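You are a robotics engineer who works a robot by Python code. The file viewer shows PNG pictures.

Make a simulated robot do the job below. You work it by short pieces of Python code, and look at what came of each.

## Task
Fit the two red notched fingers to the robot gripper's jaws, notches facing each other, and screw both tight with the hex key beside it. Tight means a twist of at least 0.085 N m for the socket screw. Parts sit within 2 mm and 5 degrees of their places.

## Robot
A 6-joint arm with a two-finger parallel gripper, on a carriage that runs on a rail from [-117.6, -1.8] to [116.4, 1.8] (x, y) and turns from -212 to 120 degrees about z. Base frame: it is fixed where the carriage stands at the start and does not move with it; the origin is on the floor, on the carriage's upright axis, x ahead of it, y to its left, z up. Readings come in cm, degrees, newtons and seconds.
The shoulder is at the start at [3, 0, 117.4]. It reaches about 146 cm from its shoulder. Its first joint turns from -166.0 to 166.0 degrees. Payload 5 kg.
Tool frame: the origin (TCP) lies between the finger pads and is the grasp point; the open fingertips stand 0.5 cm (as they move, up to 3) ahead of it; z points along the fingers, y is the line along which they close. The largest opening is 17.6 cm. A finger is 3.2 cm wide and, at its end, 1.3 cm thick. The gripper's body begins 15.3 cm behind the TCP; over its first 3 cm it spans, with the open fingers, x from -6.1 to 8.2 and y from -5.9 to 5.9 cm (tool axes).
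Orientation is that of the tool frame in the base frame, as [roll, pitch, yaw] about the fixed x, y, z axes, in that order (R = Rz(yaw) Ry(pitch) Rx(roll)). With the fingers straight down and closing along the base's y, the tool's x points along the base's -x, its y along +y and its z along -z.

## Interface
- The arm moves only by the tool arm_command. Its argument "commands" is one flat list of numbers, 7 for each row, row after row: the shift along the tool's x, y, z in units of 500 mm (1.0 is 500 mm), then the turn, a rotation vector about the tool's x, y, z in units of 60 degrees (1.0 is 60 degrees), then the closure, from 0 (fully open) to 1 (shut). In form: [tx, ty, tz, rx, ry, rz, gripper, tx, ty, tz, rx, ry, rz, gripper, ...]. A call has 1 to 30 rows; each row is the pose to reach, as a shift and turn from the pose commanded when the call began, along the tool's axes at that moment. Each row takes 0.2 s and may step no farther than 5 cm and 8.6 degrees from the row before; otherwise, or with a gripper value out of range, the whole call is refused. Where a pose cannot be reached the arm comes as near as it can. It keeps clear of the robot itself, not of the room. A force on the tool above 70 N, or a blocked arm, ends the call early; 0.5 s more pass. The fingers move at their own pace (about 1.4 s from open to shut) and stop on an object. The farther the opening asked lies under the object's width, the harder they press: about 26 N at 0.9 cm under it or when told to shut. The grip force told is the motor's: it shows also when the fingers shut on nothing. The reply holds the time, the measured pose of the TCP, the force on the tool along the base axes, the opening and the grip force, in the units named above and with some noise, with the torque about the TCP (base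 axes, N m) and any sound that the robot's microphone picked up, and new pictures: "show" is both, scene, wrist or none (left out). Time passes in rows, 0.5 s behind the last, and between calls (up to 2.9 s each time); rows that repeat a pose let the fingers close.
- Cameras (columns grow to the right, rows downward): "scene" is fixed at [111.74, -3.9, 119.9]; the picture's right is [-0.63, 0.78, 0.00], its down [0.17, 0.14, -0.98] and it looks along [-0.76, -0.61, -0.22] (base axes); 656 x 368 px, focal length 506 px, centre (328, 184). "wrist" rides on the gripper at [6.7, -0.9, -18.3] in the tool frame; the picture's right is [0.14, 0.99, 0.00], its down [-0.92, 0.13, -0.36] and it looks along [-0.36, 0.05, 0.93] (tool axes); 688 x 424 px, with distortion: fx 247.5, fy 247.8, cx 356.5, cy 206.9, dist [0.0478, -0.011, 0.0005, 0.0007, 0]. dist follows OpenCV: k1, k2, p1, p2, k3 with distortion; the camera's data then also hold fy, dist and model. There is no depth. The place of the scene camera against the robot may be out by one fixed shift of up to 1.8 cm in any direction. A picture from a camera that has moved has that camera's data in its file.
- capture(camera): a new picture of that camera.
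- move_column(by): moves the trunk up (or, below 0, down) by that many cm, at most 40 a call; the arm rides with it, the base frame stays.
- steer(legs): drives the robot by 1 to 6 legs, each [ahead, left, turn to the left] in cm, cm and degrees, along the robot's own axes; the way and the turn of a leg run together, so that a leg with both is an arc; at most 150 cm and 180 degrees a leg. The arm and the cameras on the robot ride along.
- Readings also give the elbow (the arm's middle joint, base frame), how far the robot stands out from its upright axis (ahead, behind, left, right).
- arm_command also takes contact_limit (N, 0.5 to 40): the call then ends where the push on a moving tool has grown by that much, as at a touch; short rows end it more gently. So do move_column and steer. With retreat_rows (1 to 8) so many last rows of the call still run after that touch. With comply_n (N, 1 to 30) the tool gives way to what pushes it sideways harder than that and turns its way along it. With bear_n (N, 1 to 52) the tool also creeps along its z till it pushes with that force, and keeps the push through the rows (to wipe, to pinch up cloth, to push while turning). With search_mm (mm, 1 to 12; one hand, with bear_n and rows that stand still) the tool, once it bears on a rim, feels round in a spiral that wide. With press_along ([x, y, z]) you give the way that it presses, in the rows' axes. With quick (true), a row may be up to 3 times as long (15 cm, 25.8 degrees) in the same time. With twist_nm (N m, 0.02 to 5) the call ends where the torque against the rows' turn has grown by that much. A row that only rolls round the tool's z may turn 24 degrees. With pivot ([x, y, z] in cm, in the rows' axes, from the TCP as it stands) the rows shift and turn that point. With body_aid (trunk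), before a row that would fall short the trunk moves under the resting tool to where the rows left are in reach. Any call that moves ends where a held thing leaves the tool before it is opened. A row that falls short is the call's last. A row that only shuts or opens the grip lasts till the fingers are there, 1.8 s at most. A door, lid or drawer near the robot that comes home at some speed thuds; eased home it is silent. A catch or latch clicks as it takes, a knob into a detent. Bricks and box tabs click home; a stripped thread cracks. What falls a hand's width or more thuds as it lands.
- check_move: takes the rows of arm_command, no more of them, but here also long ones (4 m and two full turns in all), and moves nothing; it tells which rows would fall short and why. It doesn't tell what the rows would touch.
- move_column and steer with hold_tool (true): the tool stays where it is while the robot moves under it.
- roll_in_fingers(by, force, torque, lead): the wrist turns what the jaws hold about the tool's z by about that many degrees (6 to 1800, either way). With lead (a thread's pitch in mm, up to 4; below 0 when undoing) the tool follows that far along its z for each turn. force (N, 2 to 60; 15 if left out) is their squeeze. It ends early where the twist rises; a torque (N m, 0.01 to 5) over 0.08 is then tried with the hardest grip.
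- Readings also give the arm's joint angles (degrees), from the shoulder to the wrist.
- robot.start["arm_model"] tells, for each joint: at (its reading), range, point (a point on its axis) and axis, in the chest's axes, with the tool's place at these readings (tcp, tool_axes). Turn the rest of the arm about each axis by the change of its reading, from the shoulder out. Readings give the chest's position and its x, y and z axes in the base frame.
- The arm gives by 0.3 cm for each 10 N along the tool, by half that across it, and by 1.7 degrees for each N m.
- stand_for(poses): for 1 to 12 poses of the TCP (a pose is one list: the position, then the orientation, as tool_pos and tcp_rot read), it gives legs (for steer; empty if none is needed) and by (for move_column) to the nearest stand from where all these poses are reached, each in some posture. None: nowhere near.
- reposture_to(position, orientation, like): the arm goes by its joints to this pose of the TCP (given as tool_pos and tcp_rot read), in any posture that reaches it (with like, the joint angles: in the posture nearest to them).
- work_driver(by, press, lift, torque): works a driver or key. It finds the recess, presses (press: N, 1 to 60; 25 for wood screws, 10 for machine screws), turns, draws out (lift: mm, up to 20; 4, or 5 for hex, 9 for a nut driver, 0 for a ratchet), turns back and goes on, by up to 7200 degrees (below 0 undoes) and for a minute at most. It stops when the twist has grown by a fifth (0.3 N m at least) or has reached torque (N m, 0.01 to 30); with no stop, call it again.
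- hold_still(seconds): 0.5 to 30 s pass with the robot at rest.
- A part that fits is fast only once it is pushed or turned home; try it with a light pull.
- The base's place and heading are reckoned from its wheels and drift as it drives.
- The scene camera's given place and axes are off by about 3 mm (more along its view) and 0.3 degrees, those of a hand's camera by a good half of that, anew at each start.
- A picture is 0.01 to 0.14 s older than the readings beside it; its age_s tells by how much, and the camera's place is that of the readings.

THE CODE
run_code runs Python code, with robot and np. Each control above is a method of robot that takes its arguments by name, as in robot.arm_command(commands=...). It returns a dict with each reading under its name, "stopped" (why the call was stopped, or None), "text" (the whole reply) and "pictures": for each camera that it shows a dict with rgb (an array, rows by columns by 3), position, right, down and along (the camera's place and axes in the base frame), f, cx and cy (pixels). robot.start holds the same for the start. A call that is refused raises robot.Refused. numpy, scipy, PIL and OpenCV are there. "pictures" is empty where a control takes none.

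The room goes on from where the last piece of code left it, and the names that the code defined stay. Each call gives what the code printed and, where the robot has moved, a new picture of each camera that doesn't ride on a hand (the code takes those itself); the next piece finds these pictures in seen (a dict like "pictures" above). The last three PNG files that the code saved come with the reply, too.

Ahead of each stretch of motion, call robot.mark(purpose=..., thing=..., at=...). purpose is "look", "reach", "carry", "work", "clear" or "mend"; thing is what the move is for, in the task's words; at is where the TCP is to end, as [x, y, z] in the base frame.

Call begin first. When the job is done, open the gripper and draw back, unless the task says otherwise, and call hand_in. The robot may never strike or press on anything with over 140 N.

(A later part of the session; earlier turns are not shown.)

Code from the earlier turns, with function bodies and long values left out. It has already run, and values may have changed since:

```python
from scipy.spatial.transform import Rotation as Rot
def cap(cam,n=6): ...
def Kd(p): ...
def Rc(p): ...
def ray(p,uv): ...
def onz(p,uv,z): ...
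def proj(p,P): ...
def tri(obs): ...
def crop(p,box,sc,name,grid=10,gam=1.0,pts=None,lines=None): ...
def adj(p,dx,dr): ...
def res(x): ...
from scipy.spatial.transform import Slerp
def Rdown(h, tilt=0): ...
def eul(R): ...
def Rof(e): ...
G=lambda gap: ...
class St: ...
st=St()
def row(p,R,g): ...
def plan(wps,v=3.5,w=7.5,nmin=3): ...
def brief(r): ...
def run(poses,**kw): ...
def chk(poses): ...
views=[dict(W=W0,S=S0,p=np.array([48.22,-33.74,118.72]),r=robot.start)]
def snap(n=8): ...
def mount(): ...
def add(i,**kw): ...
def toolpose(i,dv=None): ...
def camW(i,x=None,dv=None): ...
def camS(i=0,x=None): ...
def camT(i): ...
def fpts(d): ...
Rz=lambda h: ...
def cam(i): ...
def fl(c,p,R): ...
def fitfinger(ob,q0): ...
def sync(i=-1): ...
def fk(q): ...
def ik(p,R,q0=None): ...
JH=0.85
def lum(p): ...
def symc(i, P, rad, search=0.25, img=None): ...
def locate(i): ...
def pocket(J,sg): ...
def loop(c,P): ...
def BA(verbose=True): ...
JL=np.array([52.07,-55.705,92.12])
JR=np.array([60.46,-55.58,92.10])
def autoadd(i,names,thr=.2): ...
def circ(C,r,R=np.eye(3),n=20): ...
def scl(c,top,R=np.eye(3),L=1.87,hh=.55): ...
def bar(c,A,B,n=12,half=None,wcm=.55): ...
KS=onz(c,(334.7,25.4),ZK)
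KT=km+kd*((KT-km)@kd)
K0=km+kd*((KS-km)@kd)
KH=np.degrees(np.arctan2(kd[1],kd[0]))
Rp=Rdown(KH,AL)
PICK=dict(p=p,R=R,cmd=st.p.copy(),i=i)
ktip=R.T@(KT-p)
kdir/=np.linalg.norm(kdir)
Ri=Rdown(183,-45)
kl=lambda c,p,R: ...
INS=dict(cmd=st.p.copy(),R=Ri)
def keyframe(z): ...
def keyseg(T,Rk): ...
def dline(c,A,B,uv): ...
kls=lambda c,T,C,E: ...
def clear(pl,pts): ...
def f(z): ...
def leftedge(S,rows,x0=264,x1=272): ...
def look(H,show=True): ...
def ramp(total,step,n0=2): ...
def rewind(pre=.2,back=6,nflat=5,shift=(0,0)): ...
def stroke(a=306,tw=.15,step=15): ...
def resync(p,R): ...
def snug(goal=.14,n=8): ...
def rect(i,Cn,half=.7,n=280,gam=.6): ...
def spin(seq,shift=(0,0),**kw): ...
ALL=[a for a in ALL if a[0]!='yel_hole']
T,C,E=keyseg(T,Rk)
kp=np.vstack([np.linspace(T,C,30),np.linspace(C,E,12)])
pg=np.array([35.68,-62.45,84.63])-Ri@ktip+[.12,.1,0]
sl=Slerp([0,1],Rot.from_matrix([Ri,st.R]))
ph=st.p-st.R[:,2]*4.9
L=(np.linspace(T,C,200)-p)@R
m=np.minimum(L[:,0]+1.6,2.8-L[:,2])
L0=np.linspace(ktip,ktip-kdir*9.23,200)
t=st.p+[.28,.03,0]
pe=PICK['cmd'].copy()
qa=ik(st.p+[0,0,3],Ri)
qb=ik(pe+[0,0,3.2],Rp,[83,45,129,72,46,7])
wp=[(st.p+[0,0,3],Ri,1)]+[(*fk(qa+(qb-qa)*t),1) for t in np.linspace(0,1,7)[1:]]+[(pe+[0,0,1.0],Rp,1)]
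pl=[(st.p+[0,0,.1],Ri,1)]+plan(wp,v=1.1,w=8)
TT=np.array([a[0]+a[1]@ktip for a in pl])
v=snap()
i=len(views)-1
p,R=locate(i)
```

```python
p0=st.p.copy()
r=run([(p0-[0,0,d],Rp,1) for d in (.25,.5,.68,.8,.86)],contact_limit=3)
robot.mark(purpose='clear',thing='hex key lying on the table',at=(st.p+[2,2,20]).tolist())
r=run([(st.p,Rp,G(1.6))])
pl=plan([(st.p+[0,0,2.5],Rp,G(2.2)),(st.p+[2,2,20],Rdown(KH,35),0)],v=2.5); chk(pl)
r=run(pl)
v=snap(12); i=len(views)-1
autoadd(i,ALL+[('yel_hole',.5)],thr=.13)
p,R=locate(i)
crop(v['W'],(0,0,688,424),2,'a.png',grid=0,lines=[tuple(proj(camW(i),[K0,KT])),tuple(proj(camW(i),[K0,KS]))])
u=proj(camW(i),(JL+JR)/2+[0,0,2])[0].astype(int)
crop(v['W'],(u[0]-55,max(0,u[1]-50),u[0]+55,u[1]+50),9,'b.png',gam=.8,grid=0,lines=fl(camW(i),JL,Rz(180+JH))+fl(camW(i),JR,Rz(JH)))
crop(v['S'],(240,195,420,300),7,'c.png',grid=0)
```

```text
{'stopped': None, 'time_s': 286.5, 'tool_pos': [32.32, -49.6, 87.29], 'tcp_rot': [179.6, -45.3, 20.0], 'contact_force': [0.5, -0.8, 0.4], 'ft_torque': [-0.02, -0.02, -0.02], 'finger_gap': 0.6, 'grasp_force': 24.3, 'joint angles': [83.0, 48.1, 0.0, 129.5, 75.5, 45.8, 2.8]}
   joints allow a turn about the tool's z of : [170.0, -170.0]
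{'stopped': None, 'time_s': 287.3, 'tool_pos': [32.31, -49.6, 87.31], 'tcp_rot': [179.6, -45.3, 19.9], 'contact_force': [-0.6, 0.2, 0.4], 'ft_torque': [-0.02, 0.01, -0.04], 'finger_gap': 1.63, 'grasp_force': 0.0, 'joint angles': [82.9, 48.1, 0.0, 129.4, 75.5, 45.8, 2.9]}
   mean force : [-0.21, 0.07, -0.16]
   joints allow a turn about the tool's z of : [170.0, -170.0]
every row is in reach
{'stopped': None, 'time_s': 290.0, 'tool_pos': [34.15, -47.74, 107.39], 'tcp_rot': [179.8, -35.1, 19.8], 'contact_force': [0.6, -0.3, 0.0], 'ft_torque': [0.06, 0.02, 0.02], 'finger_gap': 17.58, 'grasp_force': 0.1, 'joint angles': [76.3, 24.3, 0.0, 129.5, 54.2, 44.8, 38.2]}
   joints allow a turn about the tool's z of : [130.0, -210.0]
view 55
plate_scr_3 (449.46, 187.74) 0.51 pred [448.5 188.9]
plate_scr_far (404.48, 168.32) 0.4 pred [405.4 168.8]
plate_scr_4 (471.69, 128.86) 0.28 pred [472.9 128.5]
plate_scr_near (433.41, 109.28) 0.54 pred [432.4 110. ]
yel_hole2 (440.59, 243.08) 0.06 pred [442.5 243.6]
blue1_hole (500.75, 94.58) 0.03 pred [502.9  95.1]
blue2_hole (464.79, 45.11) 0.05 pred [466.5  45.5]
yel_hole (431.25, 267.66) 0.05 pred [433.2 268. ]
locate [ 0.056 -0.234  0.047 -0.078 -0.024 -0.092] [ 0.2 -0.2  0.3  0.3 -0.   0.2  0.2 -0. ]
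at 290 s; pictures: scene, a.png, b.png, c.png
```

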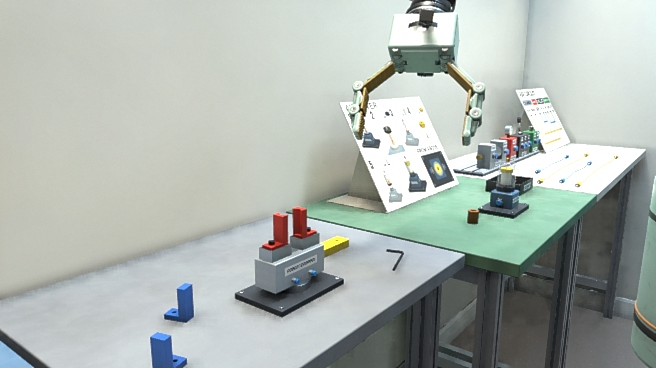

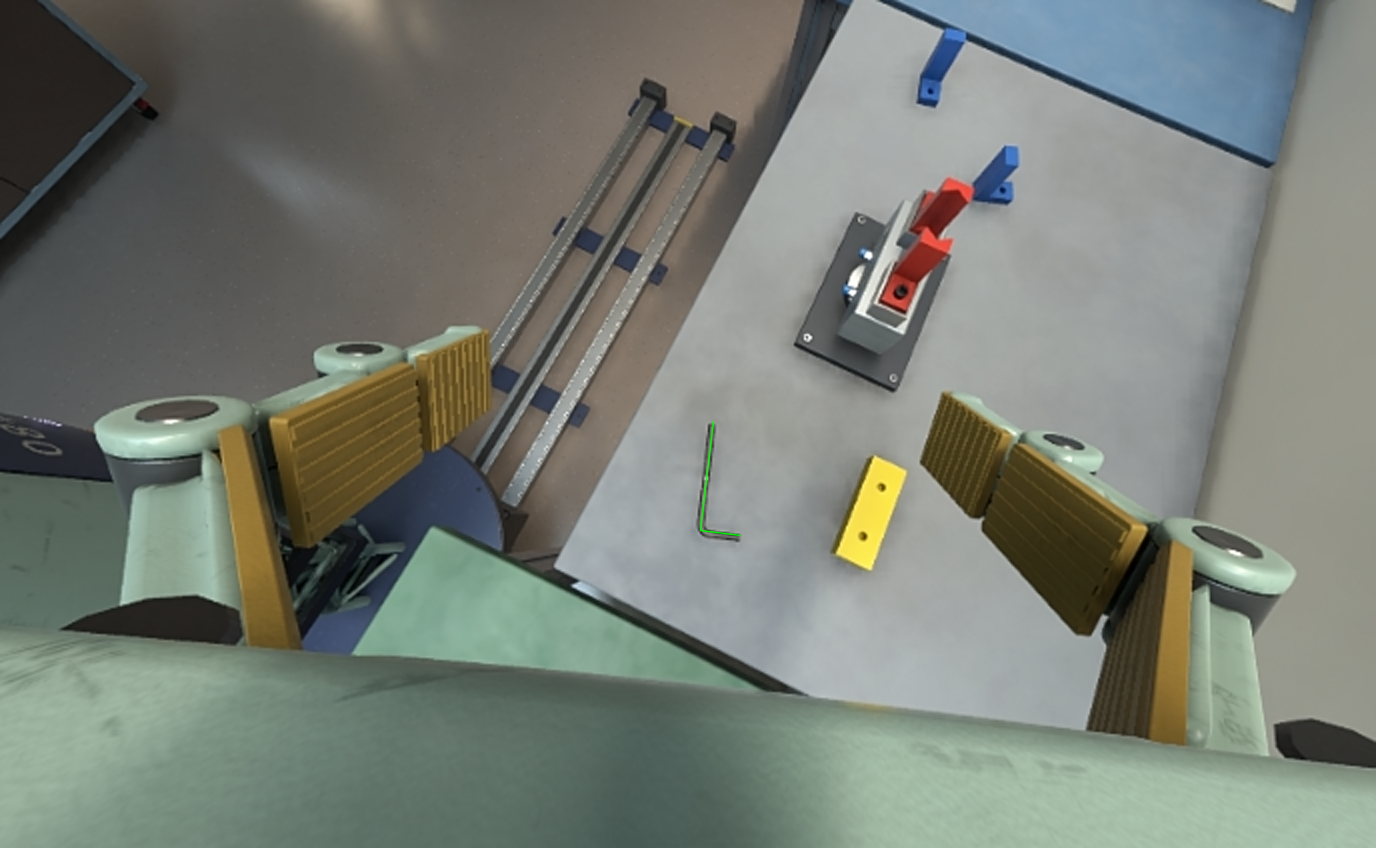

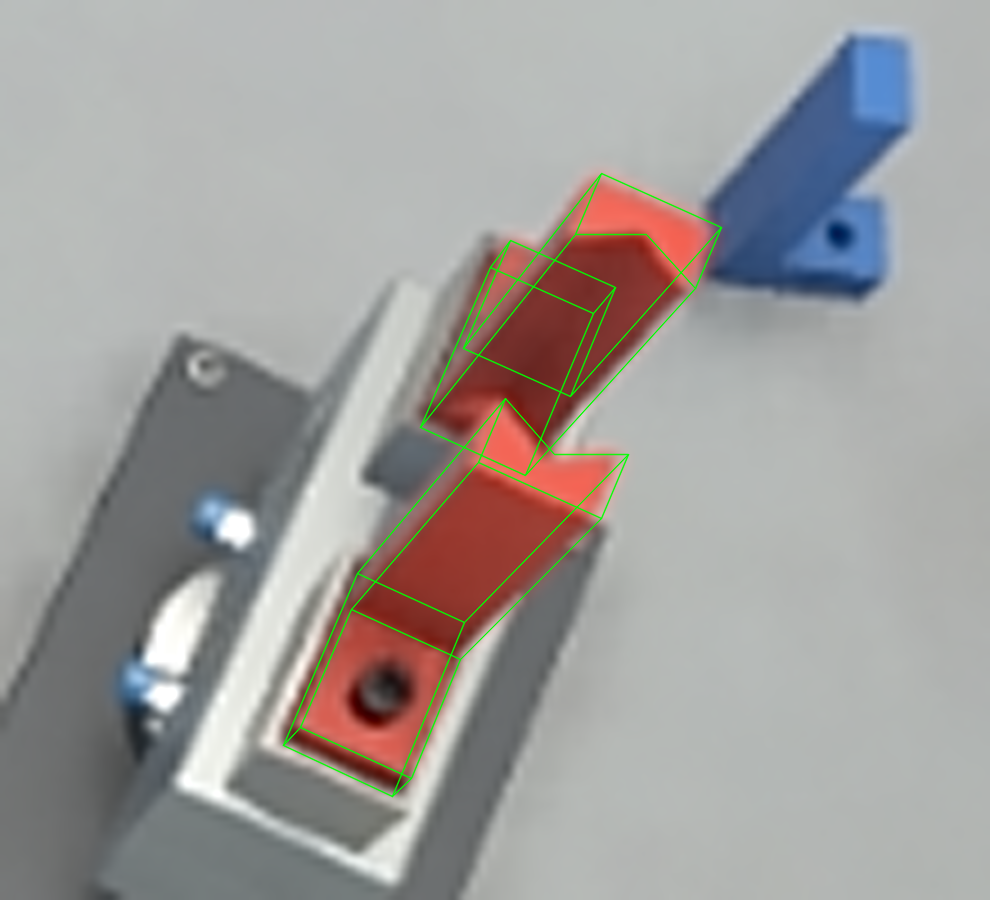

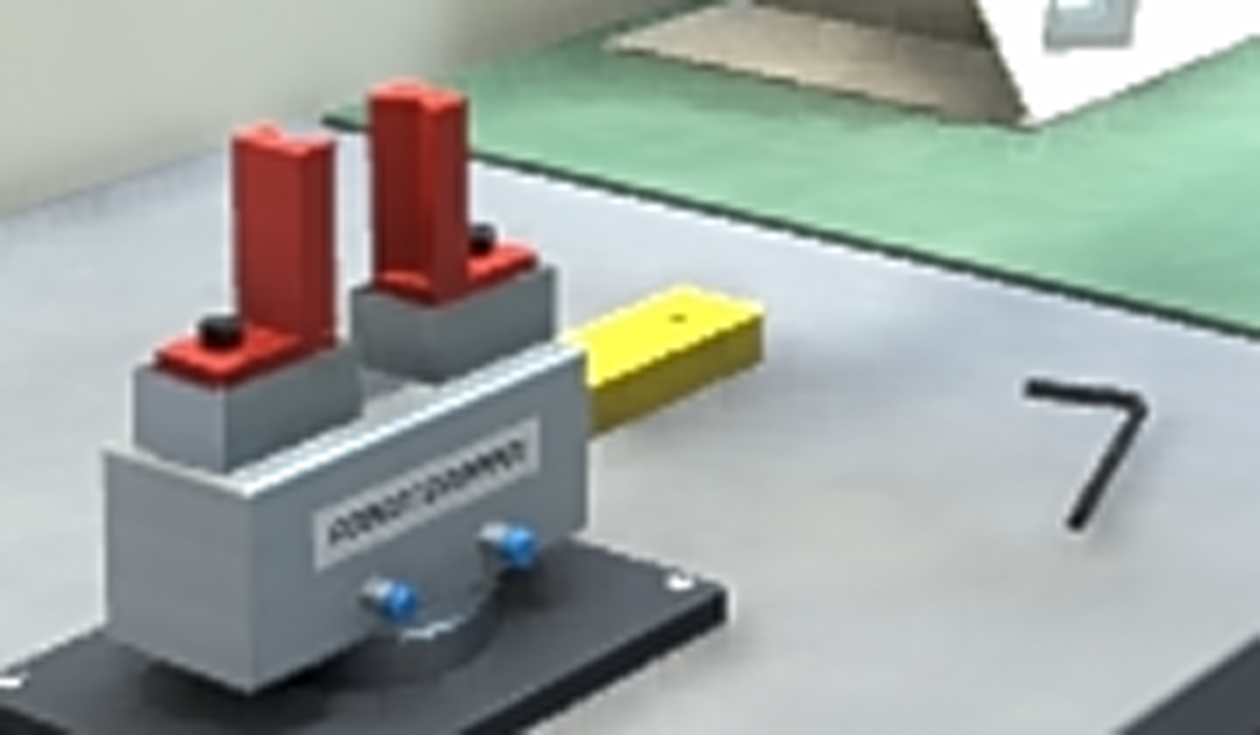

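Request:
hand_in()

```text
Handed in.
```

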